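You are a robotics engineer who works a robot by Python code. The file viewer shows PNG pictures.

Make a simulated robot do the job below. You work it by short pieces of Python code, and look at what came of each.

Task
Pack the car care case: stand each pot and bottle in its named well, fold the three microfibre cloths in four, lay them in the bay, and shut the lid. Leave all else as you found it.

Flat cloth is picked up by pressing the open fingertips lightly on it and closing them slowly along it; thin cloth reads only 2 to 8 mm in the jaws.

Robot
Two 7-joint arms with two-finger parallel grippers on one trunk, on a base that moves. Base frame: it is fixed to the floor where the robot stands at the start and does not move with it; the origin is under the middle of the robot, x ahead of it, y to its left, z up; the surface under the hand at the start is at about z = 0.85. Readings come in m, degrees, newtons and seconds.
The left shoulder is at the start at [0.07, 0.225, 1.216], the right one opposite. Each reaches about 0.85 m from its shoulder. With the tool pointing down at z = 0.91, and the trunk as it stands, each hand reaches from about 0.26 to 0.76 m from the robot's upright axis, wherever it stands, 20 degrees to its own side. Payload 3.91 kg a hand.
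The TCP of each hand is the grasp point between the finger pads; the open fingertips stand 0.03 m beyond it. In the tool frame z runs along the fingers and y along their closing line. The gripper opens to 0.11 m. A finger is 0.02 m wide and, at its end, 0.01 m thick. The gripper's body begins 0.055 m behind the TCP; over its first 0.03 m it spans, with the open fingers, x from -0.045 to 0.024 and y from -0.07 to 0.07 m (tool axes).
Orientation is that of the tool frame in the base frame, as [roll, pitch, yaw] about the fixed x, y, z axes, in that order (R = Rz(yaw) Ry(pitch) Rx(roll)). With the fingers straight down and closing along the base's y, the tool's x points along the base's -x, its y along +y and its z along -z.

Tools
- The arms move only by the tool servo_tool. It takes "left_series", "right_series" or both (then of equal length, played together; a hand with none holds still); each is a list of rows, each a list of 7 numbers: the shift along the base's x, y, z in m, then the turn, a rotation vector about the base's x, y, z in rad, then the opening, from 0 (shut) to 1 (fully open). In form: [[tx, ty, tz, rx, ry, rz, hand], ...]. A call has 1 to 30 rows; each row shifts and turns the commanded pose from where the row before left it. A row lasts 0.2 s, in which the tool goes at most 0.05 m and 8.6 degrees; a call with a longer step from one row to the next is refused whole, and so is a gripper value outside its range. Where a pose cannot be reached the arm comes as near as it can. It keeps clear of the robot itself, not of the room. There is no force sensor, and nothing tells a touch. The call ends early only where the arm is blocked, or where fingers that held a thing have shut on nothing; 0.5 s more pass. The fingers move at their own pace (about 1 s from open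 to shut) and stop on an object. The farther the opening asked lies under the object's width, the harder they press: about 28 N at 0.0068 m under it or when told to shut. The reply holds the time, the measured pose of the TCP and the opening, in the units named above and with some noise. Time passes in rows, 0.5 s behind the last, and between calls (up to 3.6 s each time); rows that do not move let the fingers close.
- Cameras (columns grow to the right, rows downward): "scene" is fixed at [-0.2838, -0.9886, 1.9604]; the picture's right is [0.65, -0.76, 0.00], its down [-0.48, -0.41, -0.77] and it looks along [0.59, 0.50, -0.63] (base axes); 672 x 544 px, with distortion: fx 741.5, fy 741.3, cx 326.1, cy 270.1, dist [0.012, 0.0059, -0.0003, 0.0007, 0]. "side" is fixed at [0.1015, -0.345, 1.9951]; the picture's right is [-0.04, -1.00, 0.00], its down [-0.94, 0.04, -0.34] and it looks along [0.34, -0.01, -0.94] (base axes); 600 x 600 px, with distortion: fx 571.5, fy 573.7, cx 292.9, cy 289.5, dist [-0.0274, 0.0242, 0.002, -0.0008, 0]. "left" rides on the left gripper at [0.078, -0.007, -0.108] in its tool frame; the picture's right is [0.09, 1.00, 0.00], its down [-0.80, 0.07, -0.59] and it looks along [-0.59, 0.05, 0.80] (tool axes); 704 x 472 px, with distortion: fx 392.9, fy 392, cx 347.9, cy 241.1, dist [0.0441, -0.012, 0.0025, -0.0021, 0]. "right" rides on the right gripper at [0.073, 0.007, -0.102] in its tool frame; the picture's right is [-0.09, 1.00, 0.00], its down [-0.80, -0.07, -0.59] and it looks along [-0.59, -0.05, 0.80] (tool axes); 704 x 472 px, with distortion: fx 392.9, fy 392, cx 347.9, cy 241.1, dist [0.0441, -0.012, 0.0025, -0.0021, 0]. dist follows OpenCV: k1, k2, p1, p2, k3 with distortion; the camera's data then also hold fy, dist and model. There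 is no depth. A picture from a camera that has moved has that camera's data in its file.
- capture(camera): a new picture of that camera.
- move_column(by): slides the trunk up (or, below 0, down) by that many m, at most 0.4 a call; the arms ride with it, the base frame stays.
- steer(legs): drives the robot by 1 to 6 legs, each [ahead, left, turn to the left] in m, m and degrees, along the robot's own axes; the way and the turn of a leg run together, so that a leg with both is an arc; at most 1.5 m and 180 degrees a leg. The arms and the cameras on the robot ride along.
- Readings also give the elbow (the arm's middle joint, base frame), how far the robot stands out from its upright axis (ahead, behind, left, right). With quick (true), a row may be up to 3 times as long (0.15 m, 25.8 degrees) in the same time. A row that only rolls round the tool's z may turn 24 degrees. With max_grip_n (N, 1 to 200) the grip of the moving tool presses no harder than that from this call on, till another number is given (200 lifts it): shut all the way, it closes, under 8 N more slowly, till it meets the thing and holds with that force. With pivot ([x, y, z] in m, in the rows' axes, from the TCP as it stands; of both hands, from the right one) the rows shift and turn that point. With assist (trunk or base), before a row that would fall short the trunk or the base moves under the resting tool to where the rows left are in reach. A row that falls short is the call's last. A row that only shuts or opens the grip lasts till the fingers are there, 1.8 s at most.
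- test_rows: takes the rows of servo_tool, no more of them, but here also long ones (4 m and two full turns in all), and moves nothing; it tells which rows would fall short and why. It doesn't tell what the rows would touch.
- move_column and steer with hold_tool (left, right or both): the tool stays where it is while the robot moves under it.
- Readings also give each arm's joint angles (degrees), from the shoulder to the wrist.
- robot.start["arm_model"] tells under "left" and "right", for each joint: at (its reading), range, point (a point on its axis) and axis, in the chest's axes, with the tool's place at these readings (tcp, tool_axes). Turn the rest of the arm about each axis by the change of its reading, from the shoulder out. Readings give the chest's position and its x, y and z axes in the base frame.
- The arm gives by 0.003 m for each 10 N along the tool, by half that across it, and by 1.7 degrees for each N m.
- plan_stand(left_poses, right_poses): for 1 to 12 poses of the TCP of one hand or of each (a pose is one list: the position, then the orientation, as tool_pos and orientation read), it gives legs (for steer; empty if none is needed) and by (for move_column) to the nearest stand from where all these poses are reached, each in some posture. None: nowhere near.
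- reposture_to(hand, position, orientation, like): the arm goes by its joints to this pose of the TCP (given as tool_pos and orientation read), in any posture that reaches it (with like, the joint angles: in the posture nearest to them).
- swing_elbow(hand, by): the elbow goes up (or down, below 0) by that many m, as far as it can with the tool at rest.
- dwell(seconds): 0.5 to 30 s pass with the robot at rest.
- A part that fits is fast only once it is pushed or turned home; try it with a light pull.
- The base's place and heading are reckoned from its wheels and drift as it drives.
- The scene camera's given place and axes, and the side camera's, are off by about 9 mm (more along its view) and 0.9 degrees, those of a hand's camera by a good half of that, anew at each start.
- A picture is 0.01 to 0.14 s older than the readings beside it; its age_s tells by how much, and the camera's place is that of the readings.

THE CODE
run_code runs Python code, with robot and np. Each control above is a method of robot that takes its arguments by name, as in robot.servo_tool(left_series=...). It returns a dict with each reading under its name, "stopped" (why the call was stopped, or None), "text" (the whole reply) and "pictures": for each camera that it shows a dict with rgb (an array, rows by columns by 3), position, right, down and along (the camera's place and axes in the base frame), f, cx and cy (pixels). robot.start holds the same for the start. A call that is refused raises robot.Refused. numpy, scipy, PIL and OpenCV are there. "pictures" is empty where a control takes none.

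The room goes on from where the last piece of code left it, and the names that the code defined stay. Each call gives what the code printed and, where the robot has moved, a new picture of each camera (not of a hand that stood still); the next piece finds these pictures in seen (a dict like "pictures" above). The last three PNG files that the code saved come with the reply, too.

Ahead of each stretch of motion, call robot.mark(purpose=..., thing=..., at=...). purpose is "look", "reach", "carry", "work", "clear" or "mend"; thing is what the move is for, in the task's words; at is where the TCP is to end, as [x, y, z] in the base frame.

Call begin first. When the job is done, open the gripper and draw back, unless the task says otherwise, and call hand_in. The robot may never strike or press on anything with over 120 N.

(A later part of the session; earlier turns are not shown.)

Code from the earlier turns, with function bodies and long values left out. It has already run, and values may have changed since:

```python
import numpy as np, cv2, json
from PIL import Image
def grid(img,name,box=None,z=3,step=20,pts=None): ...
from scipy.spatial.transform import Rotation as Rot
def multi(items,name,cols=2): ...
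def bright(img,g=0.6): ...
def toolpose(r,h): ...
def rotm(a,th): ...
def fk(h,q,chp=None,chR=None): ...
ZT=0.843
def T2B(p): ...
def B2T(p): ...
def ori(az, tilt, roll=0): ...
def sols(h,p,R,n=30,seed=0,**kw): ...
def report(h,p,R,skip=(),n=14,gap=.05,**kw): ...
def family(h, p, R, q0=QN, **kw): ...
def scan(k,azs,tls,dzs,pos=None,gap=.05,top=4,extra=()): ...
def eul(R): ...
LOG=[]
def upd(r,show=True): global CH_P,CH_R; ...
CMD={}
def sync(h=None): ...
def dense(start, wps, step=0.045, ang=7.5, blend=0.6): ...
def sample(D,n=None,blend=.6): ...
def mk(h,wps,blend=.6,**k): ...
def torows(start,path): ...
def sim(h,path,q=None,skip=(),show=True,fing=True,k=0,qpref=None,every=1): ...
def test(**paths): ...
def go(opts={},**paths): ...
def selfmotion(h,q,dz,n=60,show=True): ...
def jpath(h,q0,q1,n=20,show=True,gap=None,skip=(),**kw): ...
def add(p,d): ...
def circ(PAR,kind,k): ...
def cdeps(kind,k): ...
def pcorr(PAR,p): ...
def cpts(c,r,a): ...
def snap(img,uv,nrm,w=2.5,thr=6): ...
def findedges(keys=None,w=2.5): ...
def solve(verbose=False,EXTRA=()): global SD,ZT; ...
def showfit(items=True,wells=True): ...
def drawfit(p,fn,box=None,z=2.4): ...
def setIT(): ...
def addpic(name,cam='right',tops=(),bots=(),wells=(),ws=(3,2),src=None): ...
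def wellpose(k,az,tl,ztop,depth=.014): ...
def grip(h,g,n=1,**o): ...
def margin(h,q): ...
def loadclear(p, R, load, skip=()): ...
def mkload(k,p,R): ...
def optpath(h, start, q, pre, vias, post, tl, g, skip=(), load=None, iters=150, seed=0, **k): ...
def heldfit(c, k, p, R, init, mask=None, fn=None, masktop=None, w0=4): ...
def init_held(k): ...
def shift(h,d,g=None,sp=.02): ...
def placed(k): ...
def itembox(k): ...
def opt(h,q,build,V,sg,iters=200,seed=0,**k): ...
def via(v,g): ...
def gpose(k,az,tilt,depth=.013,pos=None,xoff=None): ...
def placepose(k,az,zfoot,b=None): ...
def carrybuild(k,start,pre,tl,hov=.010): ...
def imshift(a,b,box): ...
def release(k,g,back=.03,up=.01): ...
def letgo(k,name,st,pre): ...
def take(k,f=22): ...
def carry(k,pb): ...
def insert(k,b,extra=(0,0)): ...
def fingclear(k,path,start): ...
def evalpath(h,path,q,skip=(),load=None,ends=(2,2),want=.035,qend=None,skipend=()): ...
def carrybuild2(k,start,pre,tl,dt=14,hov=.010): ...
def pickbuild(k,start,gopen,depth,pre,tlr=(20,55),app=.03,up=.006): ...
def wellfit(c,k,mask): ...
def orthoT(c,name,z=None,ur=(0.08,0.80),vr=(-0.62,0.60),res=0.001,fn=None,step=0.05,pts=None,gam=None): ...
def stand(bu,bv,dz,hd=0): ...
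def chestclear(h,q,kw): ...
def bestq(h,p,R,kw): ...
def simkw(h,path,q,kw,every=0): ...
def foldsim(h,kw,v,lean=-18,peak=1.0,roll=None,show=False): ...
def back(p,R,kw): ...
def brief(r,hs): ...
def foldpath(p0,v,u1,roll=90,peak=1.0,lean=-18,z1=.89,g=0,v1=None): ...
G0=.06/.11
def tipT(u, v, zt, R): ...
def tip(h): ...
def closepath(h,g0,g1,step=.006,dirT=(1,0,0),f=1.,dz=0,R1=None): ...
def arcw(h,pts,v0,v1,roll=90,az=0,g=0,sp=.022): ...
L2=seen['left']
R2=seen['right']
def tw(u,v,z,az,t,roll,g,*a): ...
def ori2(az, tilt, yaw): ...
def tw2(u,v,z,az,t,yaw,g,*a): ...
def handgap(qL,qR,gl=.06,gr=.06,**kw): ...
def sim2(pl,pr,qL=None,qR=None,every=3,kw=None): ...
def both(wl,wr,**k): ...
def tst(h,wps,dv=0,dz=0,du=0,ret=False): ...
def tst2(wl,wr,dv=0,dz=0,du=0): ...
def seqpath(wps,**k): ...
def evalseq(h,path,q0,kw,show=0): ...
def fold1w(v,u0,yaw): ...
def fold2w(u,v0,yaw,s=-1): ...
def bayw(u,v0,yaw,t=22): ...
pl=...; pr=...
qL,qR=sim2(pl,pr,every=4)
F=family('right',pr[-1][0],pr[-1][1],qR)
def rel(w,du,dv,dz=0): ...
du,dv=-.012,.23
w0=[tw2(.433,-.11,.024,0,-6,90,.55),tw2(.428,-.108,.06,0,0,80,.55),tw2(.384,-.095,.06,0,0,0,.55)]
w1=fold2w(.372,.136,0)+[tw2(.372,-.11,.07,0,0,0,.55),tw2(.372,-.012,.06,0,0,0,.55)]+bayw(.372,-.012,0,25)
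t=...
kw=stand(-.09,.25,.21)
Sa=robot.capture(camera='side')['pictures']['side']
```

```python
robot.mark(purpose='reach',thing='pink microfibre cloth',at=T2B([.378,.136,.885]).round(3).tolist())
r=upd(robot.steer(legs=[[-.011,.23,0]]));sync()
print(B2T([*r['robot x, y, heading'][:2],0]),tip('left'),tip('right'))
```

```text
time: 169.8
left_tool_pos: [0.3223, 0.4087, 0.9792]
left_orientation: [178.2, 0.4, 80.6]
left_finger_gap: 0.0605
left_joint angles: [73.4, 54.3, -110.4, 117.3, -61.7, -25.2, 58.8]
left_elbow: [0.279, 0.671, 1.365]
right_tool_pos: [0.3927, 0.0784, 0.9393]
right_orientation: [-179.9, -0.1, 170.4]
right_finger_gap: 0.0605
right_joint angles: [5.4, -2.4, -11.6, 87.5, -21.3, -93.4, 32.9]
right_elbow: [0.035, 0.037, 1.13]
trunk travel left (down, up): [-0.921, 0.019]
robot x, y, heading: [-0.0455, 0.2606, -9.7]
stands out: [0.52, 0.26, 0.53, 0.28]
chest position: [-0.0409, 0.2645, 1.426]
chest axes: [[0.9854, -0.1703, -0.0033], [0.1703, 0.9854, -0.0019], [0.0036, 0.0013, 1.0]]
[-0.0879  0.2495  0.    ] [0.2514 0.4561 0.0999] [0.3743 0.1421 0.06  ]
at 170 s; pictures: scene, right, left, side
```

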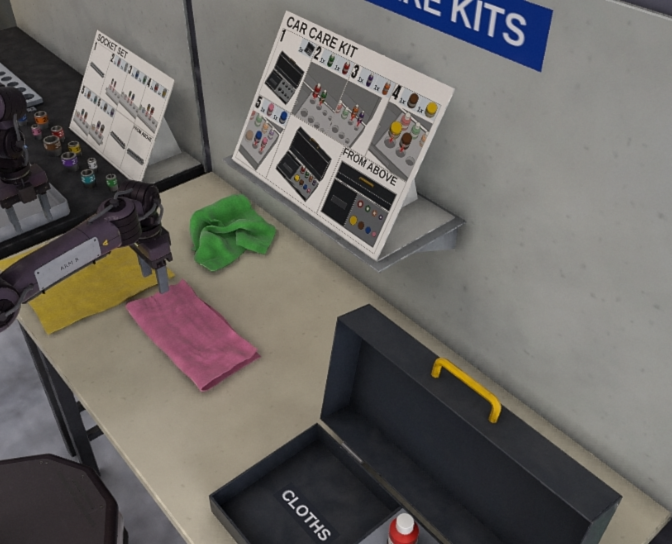

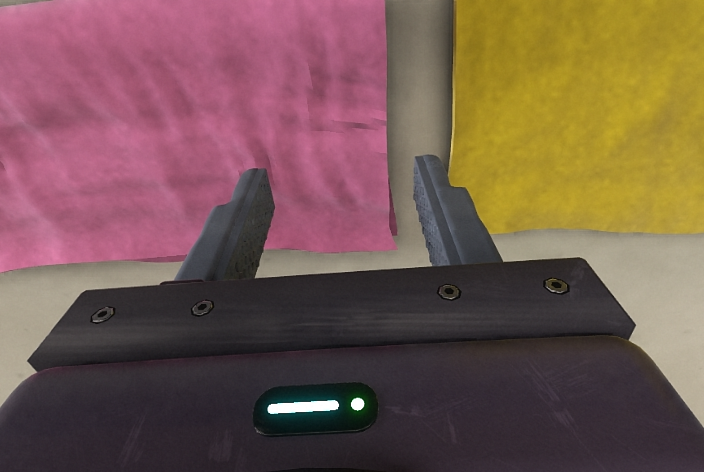

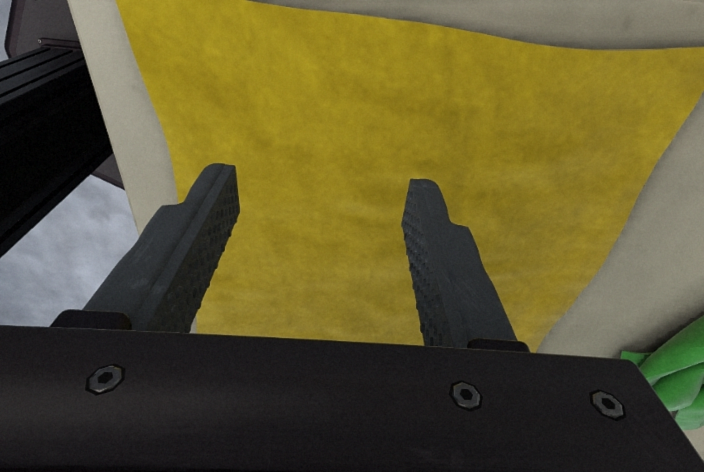

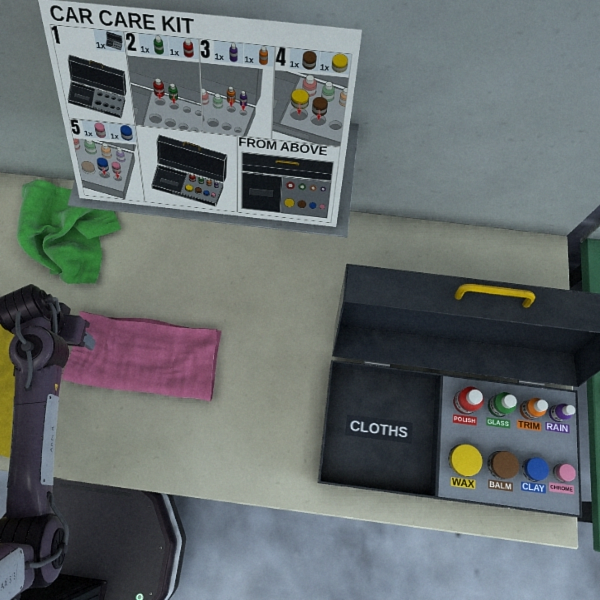

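```python
def campose(c): return np.array(c['position'],float),np.array([c['right'],c['down'],c['along']],float).T
TC={}
for h in ['left','right']:
    cp,cR=campose(r['pictures'][h]) if r.get('pictures') and h in r['pictures'] else campose(seen[h])
    print(h,'cam now',cp, 'tool',toolpose(r,h)[0])
rs=[x for x in LOG if abs(x['time']-163.1)<.05][0]
r2=[x for x in LOG if abs(x['time']-161.5)<.05][0]
for h,c in [('left',L2),('right',R2)]:
    p,R=toolpose(r2,h);cp,cR=campose(c);TC[h]=(R.T@(cp-p),R.T@cR);print(h,TC[h][0].round(4))
def cap(h): return robot.capture(camera=h)['pictures'][h]
def camtool(h,c):
    cp,cR=campose(c);U,_,Vt=np.linalg.svd(cR@TC[h][1].T);R=U@Vt;return cp-R@TC[h][0],R
L3=cap('left');R3=cap('right')
for h,c in [('left',L3),('right',R3)]:
    p,R=camtool(h,c);print(h,B2T(p).round(4),B2T(CMD[h][0]).round(4),np.degrees(Rot.from_matrix(R@CMD[h][1].T).as_rotvec()).round(2))
orthoT(R3,'right',ur=(0.28,0.50),vr=(0.0,0.26),res=0.0003,step=.01,gam=.8,z=ZT+.006,fn='a.png')
orthoT(L3,'left',ur=(0.10,0.52),vr=(0.22,0.56),res=0.0005,step=.02,gam=.8,z=ZT+.004,fn='b.png')
```

```text
left cam now [0.3249 0.4868 1.087 ] tool [0.3223 0.4087 0.9792]
right cam now [0.3215 0.0967 1.0425] tool [0.3927 0.0784 0.9393]
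left [ 0.0768 -0.007  -0.1086]
right [ 0.0728  0.0064 -0.1032]
left [0.2505 0.4563 0.9792] [0.2504 0.4563 0.9792] [ 0.01 -0.01 -0.06]
right [0.3739 0.1418 0.9394] [0.3744 0.1421 0.9393] [ 0.02 -0.11  0.02]
at 170 s; pictures: a.png, b.png
```

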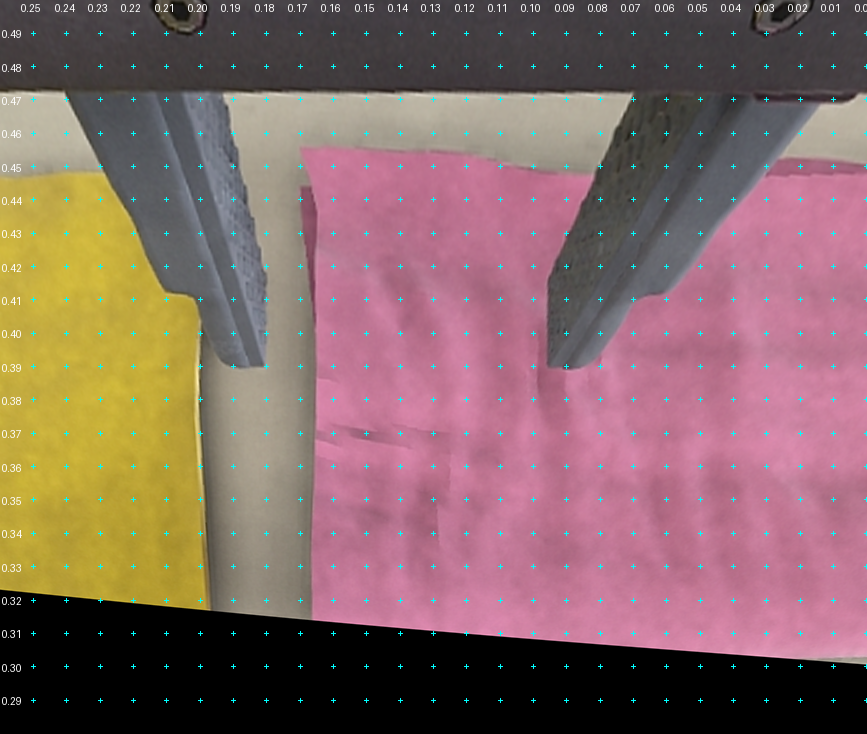

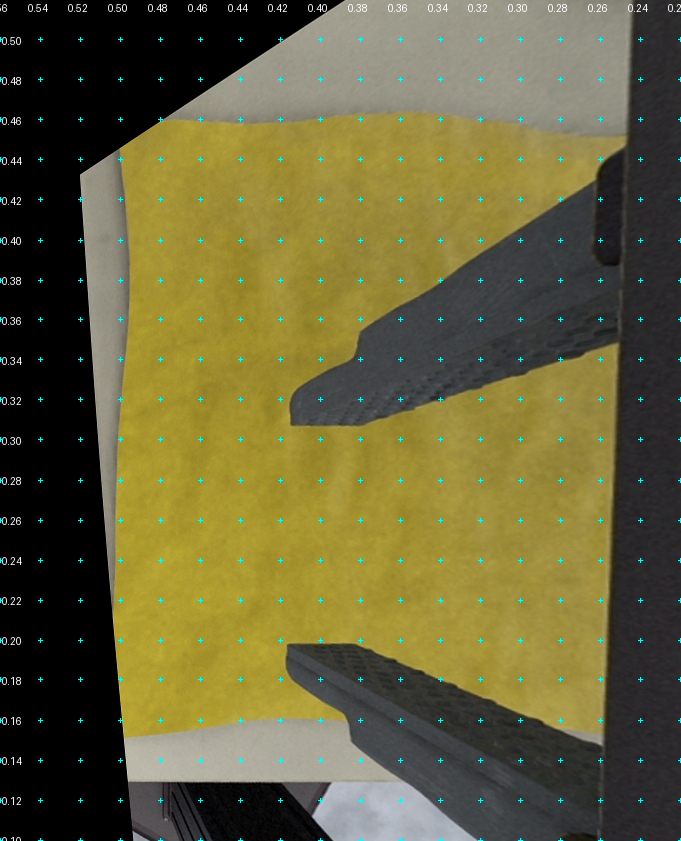

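```python
pa=mk('right',[tw2(.378,.139,.014,-90,4,0,G0,.025),tw2(.378,.139,.0014,-90,4,0,G0,.008)],blend=.4)
r=go(right=pa);print(tip('right').round(4))
Rb=cap('right')
```

```text
right T [0.3779 0.1399 0.8811] err mm [-0.1 -1.2  0.5] deg 0.2 gap 0.0608 q [  9   2 -20  76 -18 -84  36] elb [0.05 0.02 1.13]
t 171.2 chest [-0.0414, 0.2632, 1.4261] stopped None
[0.3778 0.1379 0.0019]
at 171 s; pictures: scene, right, side
```

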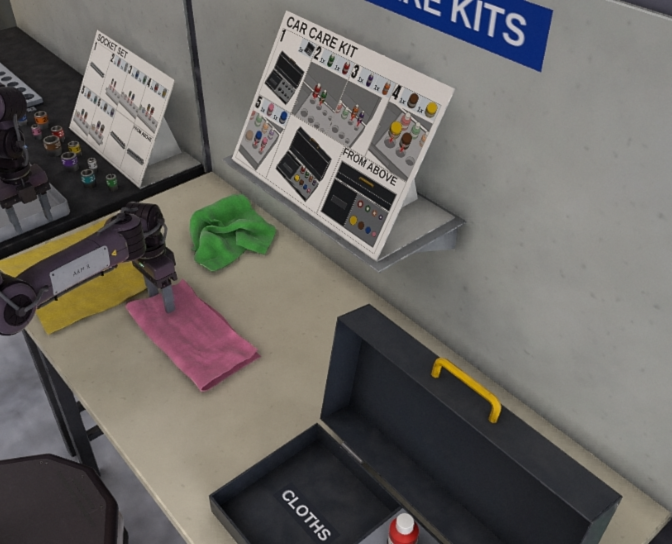

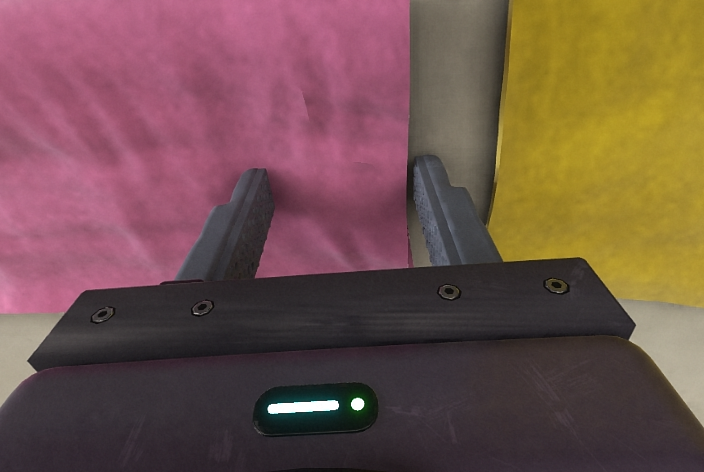

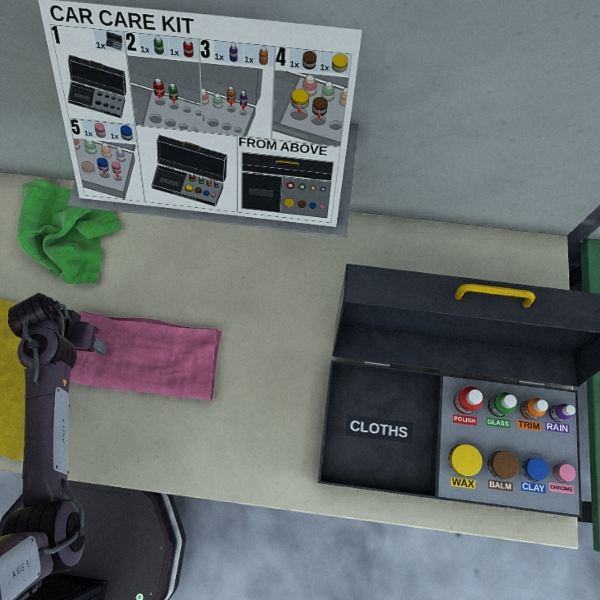

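```python
def pinch(h,dirT,g0=.06,dz=-.0008,lift=True,R1=None):
    pa=closepath(h,g0,.018,dirT=dirT,dz=dz,R1=R1);p,R,_=pa[-1];d=T2B(dirT);Z=np.array([0,0,1.])
    pa+=[[p+d*.004+Z*.0005,R,0.],[p+d*.005+Z*.001,R,0.],[p+d*.005+Z*.001,R,0.]]
    if lift: pa+=[[p+d*.006+Z*.005,R,0.],[p+d*.008+Z*.016,R,0.],[p+d*.012+Z*.031,R,0.]]
    return pa
robot.mark(purpose='work',thing='pink microfibre cloth',at=T2B([.378,-.085,.90]).round(3).tolist())
r=go(right=pinch('right',(0,-1,0)));print(tip('right').round(4))
```

```text
right T [0.3776 0.1072 0.9105] err mm [-0.4 -0.9 -0.3] deg 0.2 gap 0.0087 q [  6   3 -14  83 -20 -90  33] elb [0.03 0.02 1.13]
t 174.4 chest [-0.041, 0.263, 1.426] stopped None
[0.3776 0.105  0.0313]
at 174 s; pictures: scene, right, side
```

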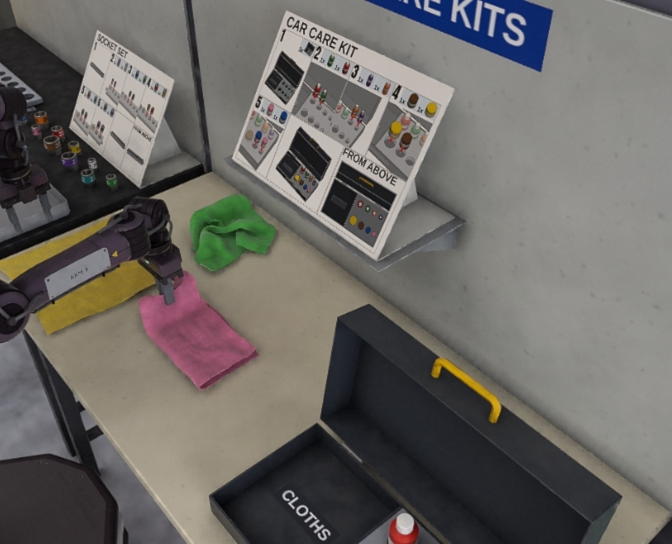

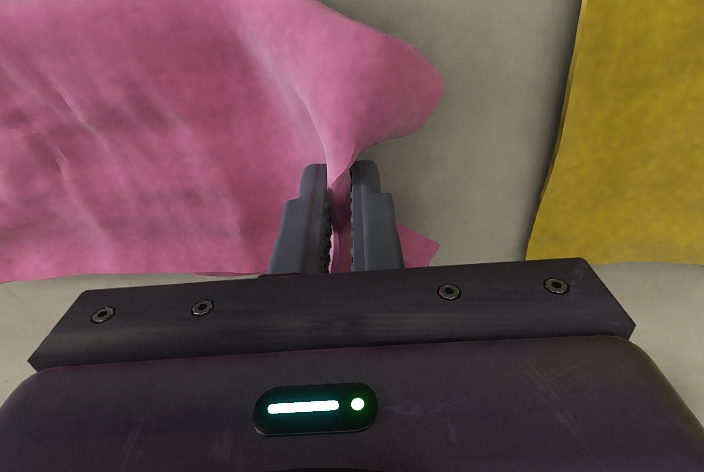

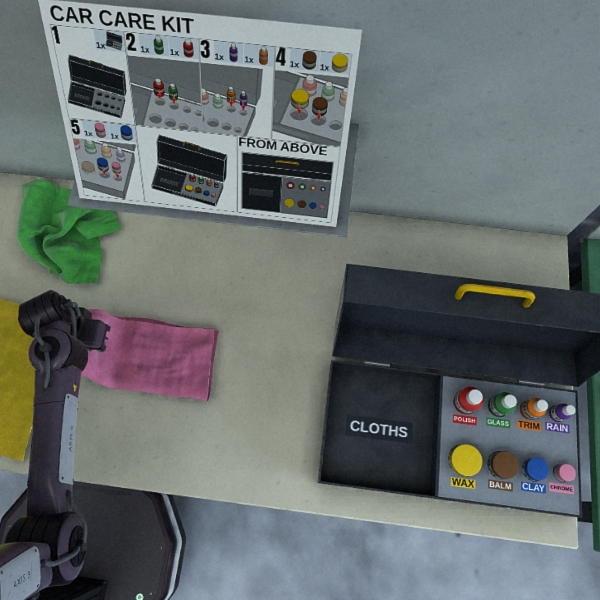

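```python
w=[tw2(.378,.078,.062,90,-1,0,0,.022),tw2(.377,.04,.088,90,5,0,0,.022),tw2(.376,-.003,.092,90,12,0,0,.022),tw2(.375,-.043,.072,90,20,0,0,.022),tw2(.374,-.068,.048,90,26,0,0,.022),tw2(.374,-.079,.030,90,28,0,0,.022)]
pa=mk('right',w);test(right=pa);print(sim('right',pa,every=4))
r=go(right=pa);print(tip('right').round(4))
```

```text
test: every row is in reach
0 [0.378 0.106 0.913] [  7   2 -13  83 -21 -90  33] elb [0.04 0.02 1.13] (0.032, 'table', 'finger') 
4 [0.377 0.046 0.961] [  5  -7  10  92 -28 -97  18] elb [0.02 0.06 1.13] (0.08, 'table', 'finger') 
8 [ 0.375 -0.034  0.958] [  15  -14   39   87  -31 -102   -4] elb [0.07 0.09 1.15] (0.075, 'table', 'finger') 
12 [ 0.374 -0.091  0.908] [ 24  -6  56  67 -31 -99 -17] elb [0.11 0.04 1.16] (0.025, 'table', 'finger') 
13 [ 0.374 -0.093  0.906] [ 24  -5  56  66 -31 -99 -17] elb [0.11 0.04 1.16] (0.022, 'table', 'finger') 
((0.022, 'table', 'finger'), array([ 24.0215,  -5.4485,  56.2975,  65.8951, -31.1375, -99.1231, -17.2875]))
right T [ 0.3739 -0.095   0.9057] err mm [-0.1 -1.9 -0.1] deg 0.1 gap 0.0074 q [  23   -4   40   66   36 -100  -70] elb [0.11 0.04 1.16]
t 179.0 chest [-0.0409, 0.262, 1.4265] stopped None
[ 0.3739 -0.0809  0.0299]
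at 179 s; pictures: scene, right, side
```

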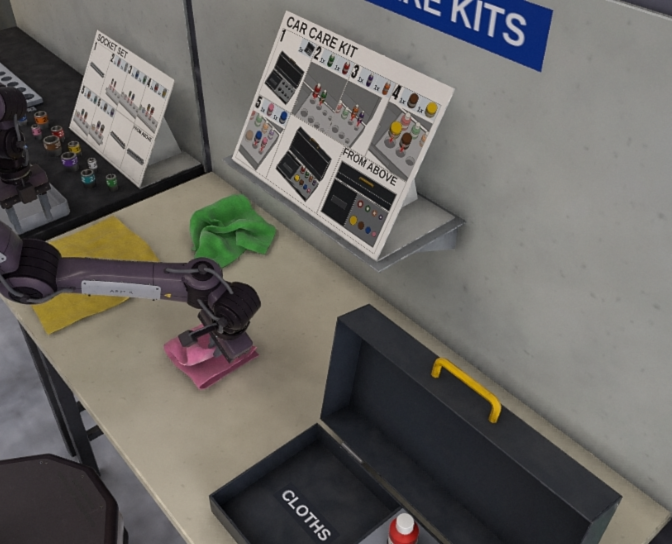

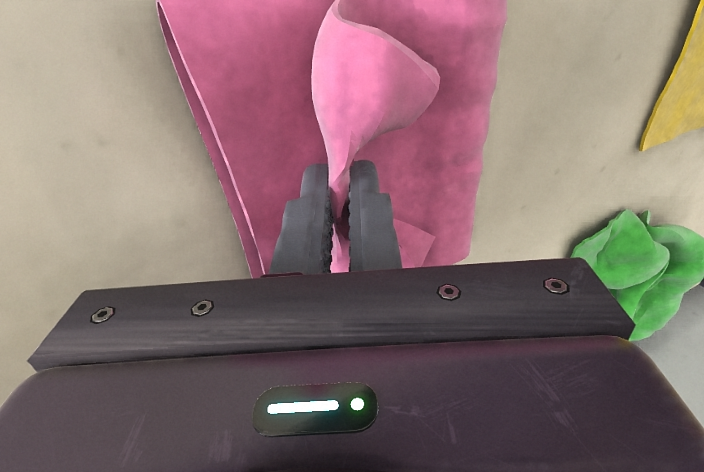

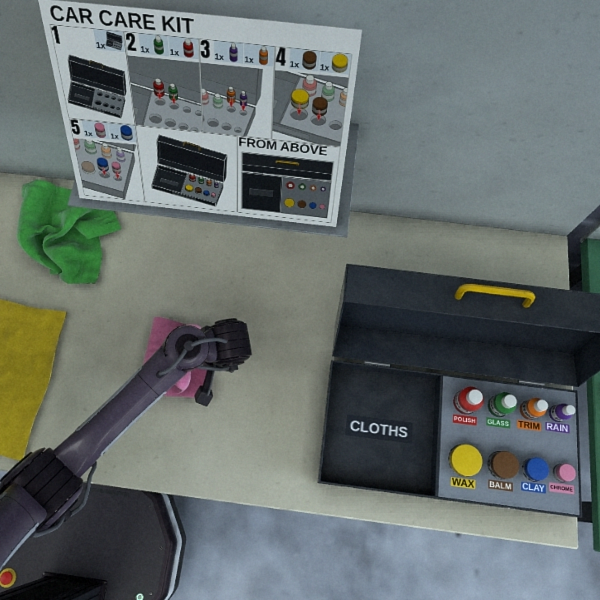

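```python
pa=[list(tw2(.374,v,z,90,t,0,g)) for v,z,t,g in [(-.081,.029,28,0),(-.082,.029,26,.2),(-.088,.028,22,.36),(-.097,.027,17,.5),(-.108,.026,12,.55),(-.120,.025,8,.55)]]
test(right=pa)
robot.mark(purpose='clear',thing='pink microfibre cloth',at=pa[-1][0].round(3).tolist())
r=go(right=pa);print(tip('right').round(4))
```

```text
test: every row is in reach
right T [ 0.3743 -0.1257  0.9045] err mm [ 0.3 -1.6  0.5] deg 0.1 gap 0.0608 q [ 16  -2  25  72  44 -89 -67] elb [0.08 0.03 1.14]
t 180.7 chest [-0.0409, 0.2619, 1.4266] stopped None
[ 0.3743 -0.1215  0.0255]
at 181 s; pictures: scene, right, side
```

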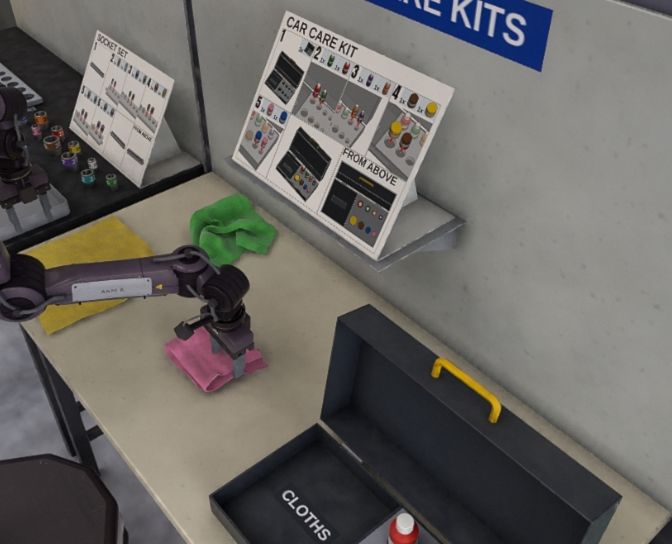

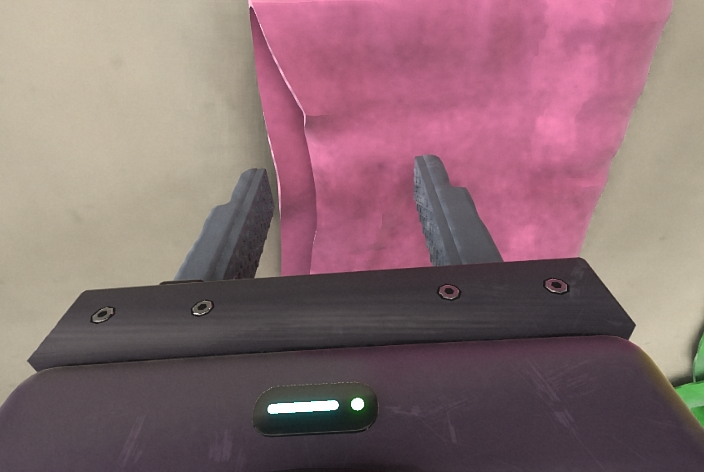

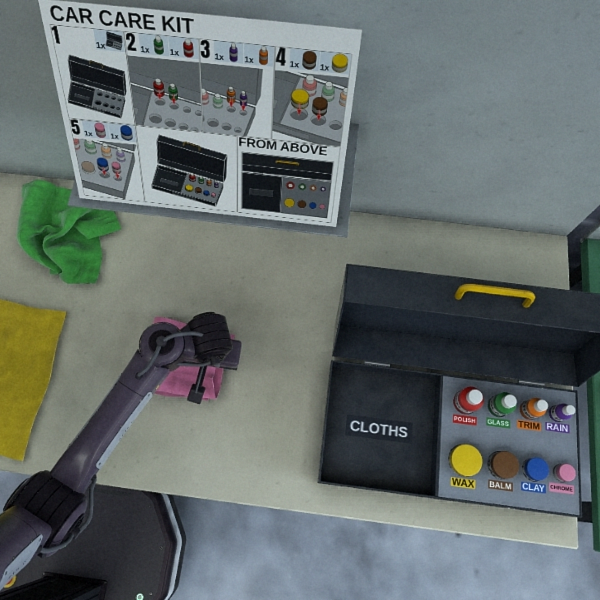

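```python
pa=mk('right',[tw2(.374,-.12,.06,90,4,0,.6,.03),tw2(.376,-.008,.065,-90,5,0,.62)])
test(right=pa)
robot.mark(purpose='reach',thing='pink microfibre cloth',at=T2B([.376,-.008,.885]).round(3).tolist())
r=go(right=pa);print(tip('right').round(4))
R4=cap('right');S4=cap('side');C4=cap('scene')
a=orthoT(R4,'right',ur=(0.27,0.50),vr=(-0.19,0.06),res=0.0004,step=.01,gam=.9,z=ZT+.012);b=orthoT(S4,'side',ur=(0.27,0.50),vr=(-0.19,0.06),res=0.0004,step=.01,gam=.9,z=ZT+.012)
o=Image.new('RGB',(a.width+b.width,a.height));o.paste(a,(0,0));o.paste(b,(a.width,0));o.save('b.png')
grid(bright(C4['rgb'],.8),'a.png',(150,300,290,410),7,20)
```

```text
test: every row is in reach
right T [ 0.3756 -0.0071  0.9445] err mm [-0.4 -1.7  0.3] deg 0.2 gap 0.0688 q [  8   8 -16  86  58 -96 -44] elb [ 0.04 -0.01  1.14]
t 182.4 chest [-0.041, 0.2626, 1.4266] stopped None
[ 0.3756 -0.0098  0.0654]
at 182 s; pictures: scene, right, side, b.png, a.png
```

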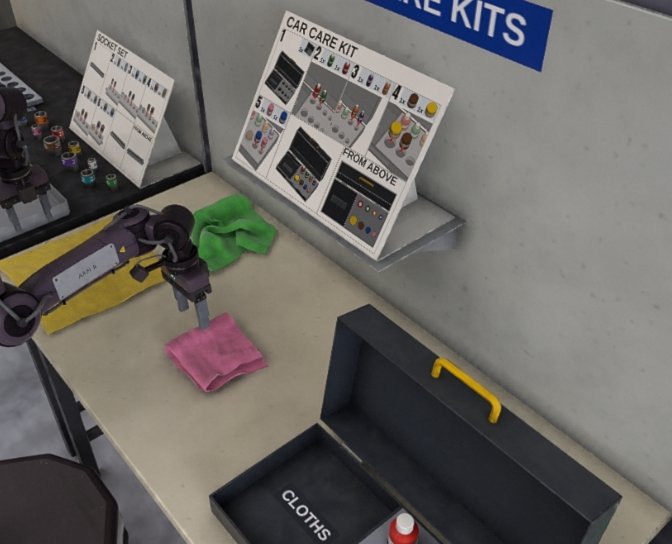

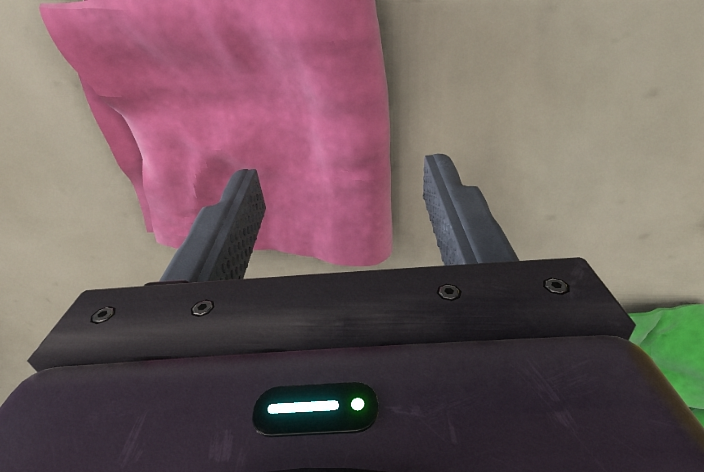

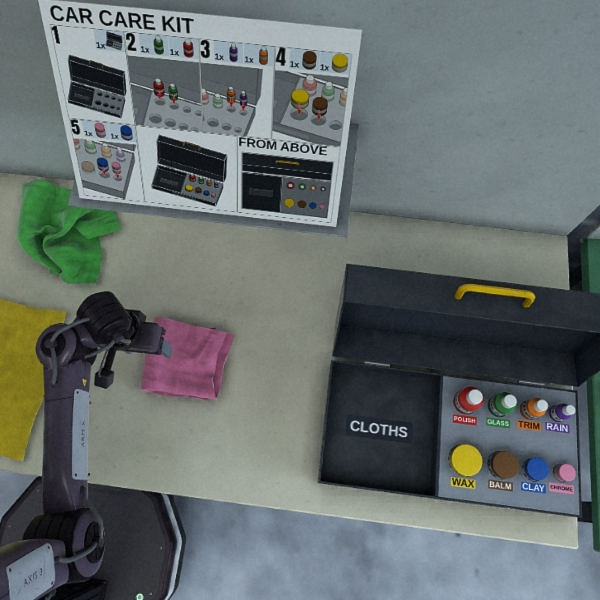

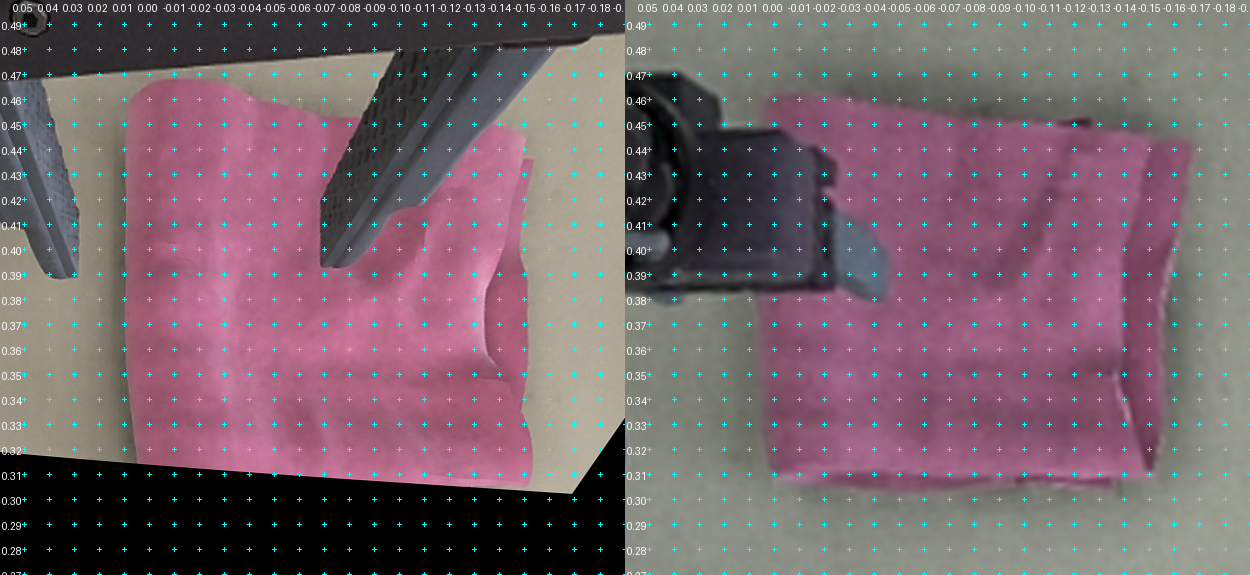

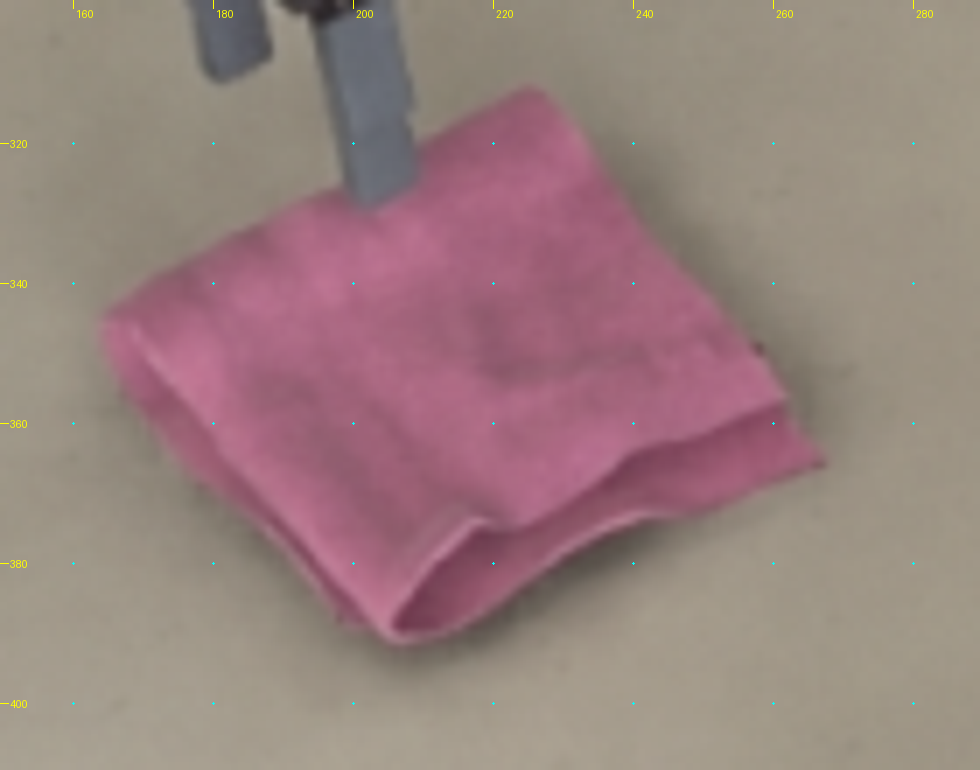

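```python
g0=.056
pa=mk('right',[tw2(.380,-.0135,.03,-90,3,0,g0/.11,.025),tw2(.380,-.0135,.0062,-90,3,0,g0/.11,.012)],blend=.4)
r=go(right=pa);print(tip('right').round(4))
Image.fromarray(cap('right')['rgb']).save('a.png')
pa=pinch('right',(0,-1,0),g0=g0,dz=0,lift=False)
r=go(right=pa);print(tip('right').round(4))
```

```text
right T [ 0.38   -0.0132  0.8862] err mm [-0.  -1.2  0.8] deg 0.2 gap 0.0558 q [ 10  -4   0  75  53 -81 -52] elb [0.05 0.05 1.13]
t 183.9 chest [-0.0413, 0.2629, 1.4259] stopped None
[ 0.3799 -0.0148  0.007 ]
right T [ 0.3803 -0.0369  0.8887] err mm [ 0.3 -1.   2.3] deg 0.3 gap 0.0105 q [ 10  -3   3  75  50 -81 -53] elb [0.05 0.04 1.13]
t 186.1 chest [-0.0414, 0.2634, 1.4258] stopped None
[ 0.3803 -0.0384  0.0095]
at 186 s; pictures: scene, right, side, a.png
```

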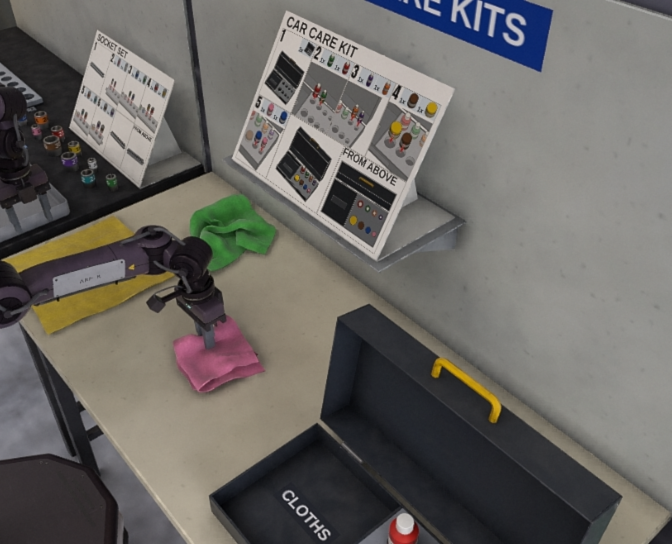

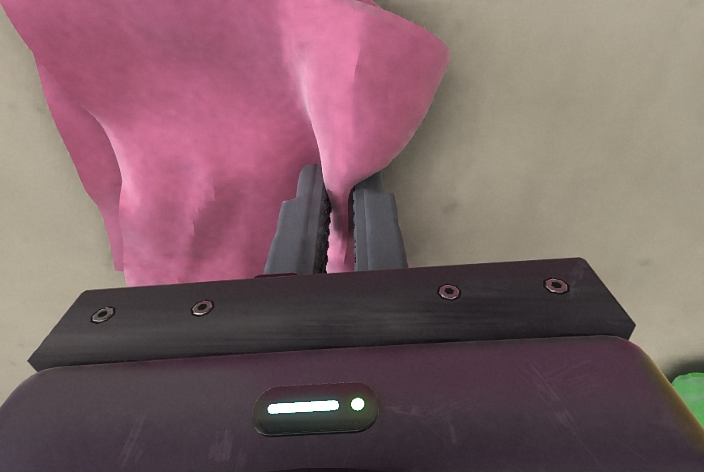

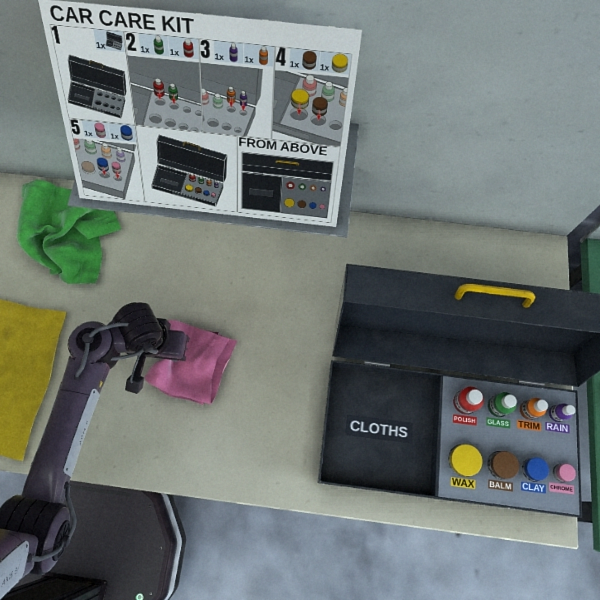

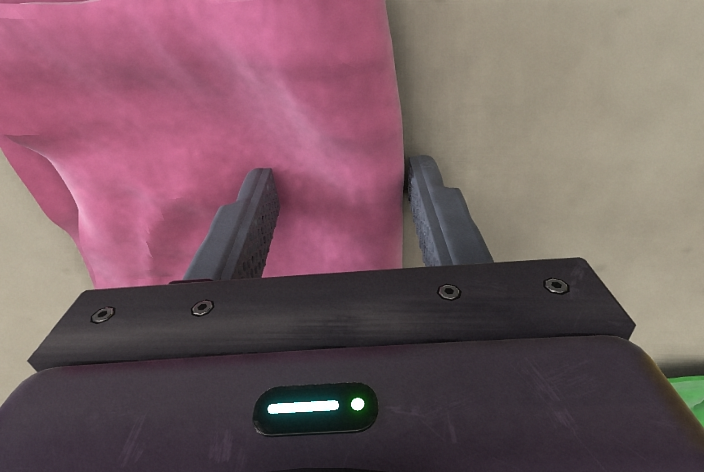

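```python
pa=mk('right',[tw2(.378,-.055,.06,-90,4,0,0,.03),tw2(.368,-.11,.145,-70,10,0,0,.035),tw2(.335,-.25,.20,-80,18,0,0,.04),tw2(.295,-.40,.205,-90,22,0,0,.04),tw2(.293,-.49,.19,-90,22,0,0,.03)])
test(right=pa);print(sim('right',pa,every=3))
robot.mark(purpose='carry',thing='pink microfibre cloth',at=T2B([.293,-.425,.90]).round(3).tolist())
r=go(right=pa);print(tip('right').round(4))
```

```text
test: right hand would fall short: row 6, 7, 8, 9 (row 6: the arm would meet the robot's body; short by 0.03 m and 2.0 degrees; another posture of the arm reaches the last pose; with assist the robot looks for a place from which the rows are in reach)
0 [ 0.38  -0.037  0.891] [ 10  -3   3  75  50 -81 -53] elb [0.05 0.04 1.13] (0.01, 'table', 'finger') 
3 [ 0.374 -0.069  0.965] [  8  11  -8  88  59 -97 -52] elb [ 0.04 -0.03  1.14] (0.084, 'table', 'finger') 
6 [ 0.358 -0.141  1.038] [   5   26   -8  100   59 -107  -51] elb [ 0.02 -0.1   1.16] (0.15, 'shelf', 'body') 
9 [ 0.331 -0.249  1.076] [   1   31    5   99   58 -107  -61] elb [ 0.01 -0.13  1.17] (0.115, 'lidL', 'body') 
12 [ 0.302 -0.362  1.081] [  5  30  21  88  54 -99 -77] elb [ 0.02 -0.13  1.17] (0.106, 'lidL', 'body') 
15 [ 0.294 -0.455  1.071] [ 17  30  33  70  44 -86 -85] elb [ 0.07 -0.13  1.19] (0.107, 'lidL', 'body') 
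17 [ 0.293 -0.479  1.067] [ 21  31  36  64  41 -82 -86] elb [ 0.08 -0.14  1.2 ] (0.11, 'lidL', 'body') 
((0.01, 'table', 'finger'), array([ 20.7603,  30.8904,  36.1088,  64.1898,  41.1988, -82.1362, -85.7298]))
right T [ 0.3698 -0.0921  0.9983] err mm [ 76.8 386.6 -68.8] deg 14.7 gap 0.0102 q [   6   17  -10   95   57 -102  -48] elb [ 0.03 -0.06  1.14]
t 187.8 chest [-0.0409, 0.2622, 1.4258] stopped None
!!! time: 187.8
left_tool_pos: [0.3225, 0.4068, 0.9795]
left_orientation: [178.2, 0.3, 80.5]
left_finger_gap: 0.0605
left_joint angles: [73.5, 54.3, -110.4, 117.3, -61.8, -25.1, 58.8]
left_elbow: [0.279, 0.671, 1.365]
right_tool_pos: [0.3495, -0.1519, 0.9983]
right_orientation: [-172.5, 2.4, 170.7]
right_finger_gap: 0.0102
right_joint angles: [5.8, 17.4, -9.5, 95.3, 57.0, -102.3, -48.2]
right_elbow: [0.018, -0.065, 1.142]
right hand out of reach, approached as far as the arm can: row 6 (row 6: the arm would meet the robot's body; short by 0.03 m and 2.0 degrees)
right joints allow a turn about the tool's z of: [0.0, -210.0]
trunk travel left (down, up): [-0.921, 0.019]
robot x, y, heading: [-0.0455, 0.2606, -9.7]
stands out: [0.51, 0.26, 0.53, 0.39]
chest position: [-0.0409, 0.2622, 1.4258]
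chest axes: [[0.9854, -0.1704, -0.0036], [0.1704, 0.9854, -0.0003], [0.0036, -0.0003, 1.0]]
Traceback (most recent call last):
  File "code117", line 4, in <module>
    r=go(right=pa);print(tip('right').round(4))
  File "code16", line 55, in go
    brief(r,paths);print('!!!',r['text']);[sync(h) for h in paths];raise RuntimeError('move fell short')
                                                                   ^^^^^^^^^^^^^^^^^^^^^^^^^^^^^^^^^^^^^
RuntimeError: move fell short
at 188 s; pictures: scene, right, side
```

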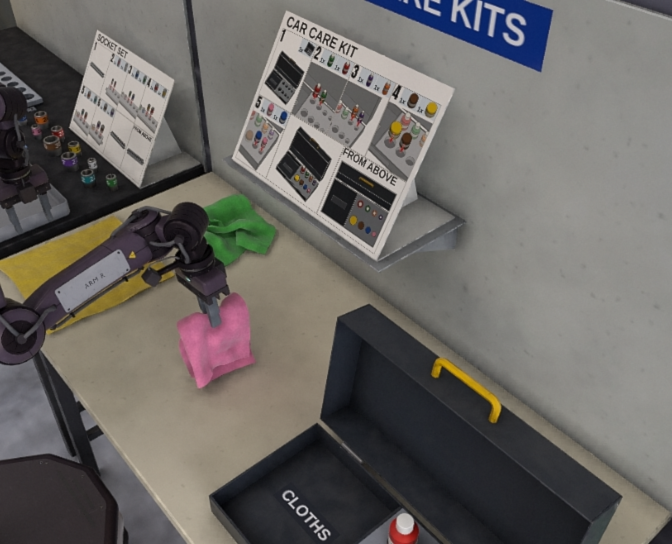

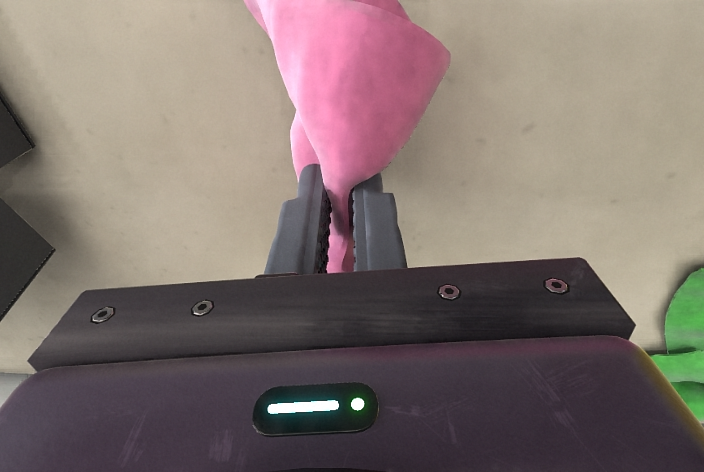

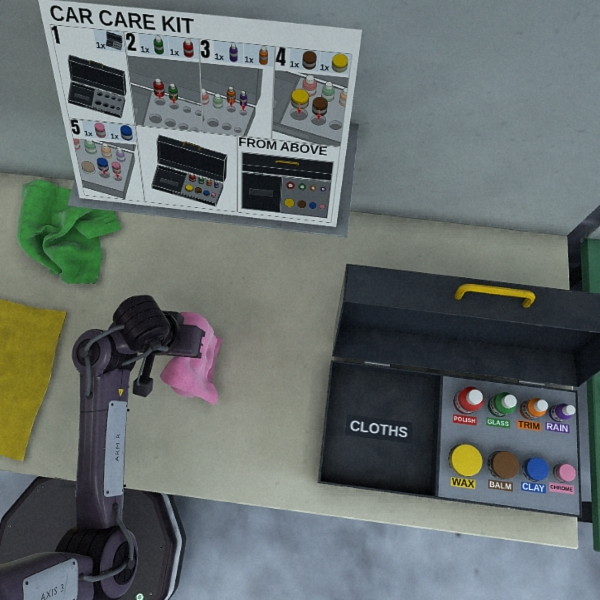

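```python
def ok(**paths):
    t=robot.test_rows(**{h+'_series':torows(CMD[h],pa)[:30] for h,pa in paths.items()})['text']
    return t.startswith('every row'),t
def run(opts={},**paths):
    g,t=ok(**paths)
    if not g: print('TEST:',t);raise RuntimeError('not run')
    r=go(opts,**paths)
    for h in paths: print(h,'tip',tip(h).round(4))
    return r
for az,t1,t2 in [(-80,16,24),(-60,18,26),(-45,20,28)]:
    pa=mk('right',[tw2(.365,-.16,.155,az,t1,0,0,.04),tw2(.335,-.27,.195,(az-90)/2,t2,0,0,.04),tw2(.295,-.40,.205,-90,24,0,0,.04),tw2(.293,-.49,.19,-90,22,0,0,.03)])
    print(az,t1,t2,len(pa),ok(right=pa))
```

```text
-80 16 24 14 (False, "right hand would fall short: row 1, 2, 3, 4, 5 (row 1: the arm would meet the robot's body; short by 0.004 m and 0.0 degrees; another posture of the arm reaches the last pose; with assist the robot looks for a place from which the rows are in reach)")
-60 18 26 14 (True, 'every row is in reach')
-45 20 28 14 (True, 'every row is in reach')
at 189 s; pictures: scene, side
```

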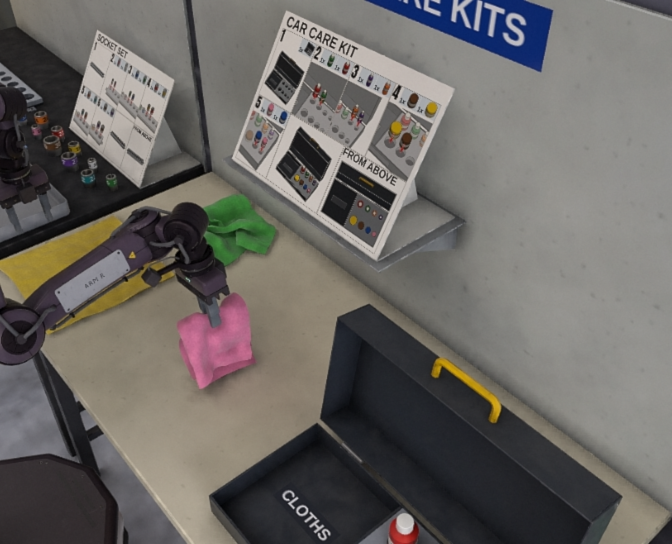

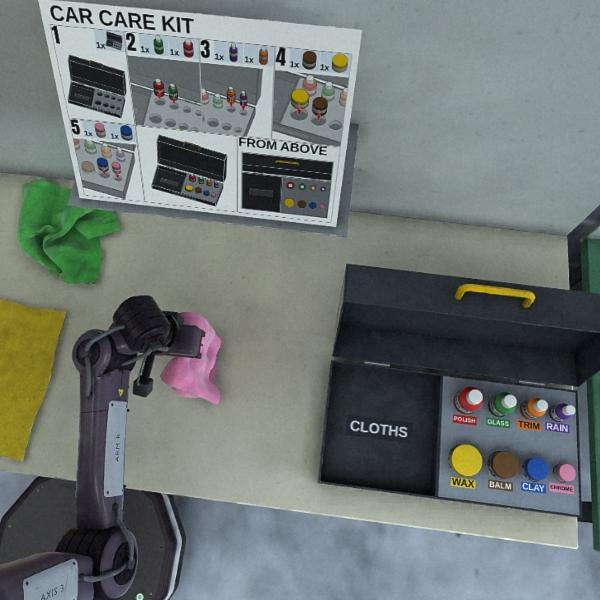

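```python
az,t1,t2=-55,19,26
pa=mk('right',[tw2(.365,-.16,.155,az,t1,0,0,.04),tw2(.335,-.27,.195,(az-90)/2,t2,0,0,.04),tw2(.295,-.40,.205,-90,24,0,0,.04),tw2(.293,-.49,.19,-90,22,0,0,.03)])
print(sim('right',pa,show=False))
r=run(right=pa)
S5=cap('side');C5=cap('scene')
multi([(bright(C5['rgb'],.7),(190,340,390,544),4,20),(bright(S5['rgb'],.7),(300,320,480,510),4,20)],'a.png')
```

```text
((0.105, 'lidL', 'body'), array([ 19.1049,  31.0206,  36.3918,  65.7031,  36.7141, -83.1289, -81.0839]))
right T [ 0.2933 -0.478   1.0671] err mm [0.3 0.7 0. ] deg 0.3 gap 0.0099 q [ 18  31  36  67  38 -84 -81] elb [ 0.07 -0.14  1.19]
t 193.1 chest [-0.0417, 0.2606, 1.4262] stopped None
right tip [ 0.2934 -0.4893  0.19  ]
at 193 s; pictures: scene, right, side, a.png
```

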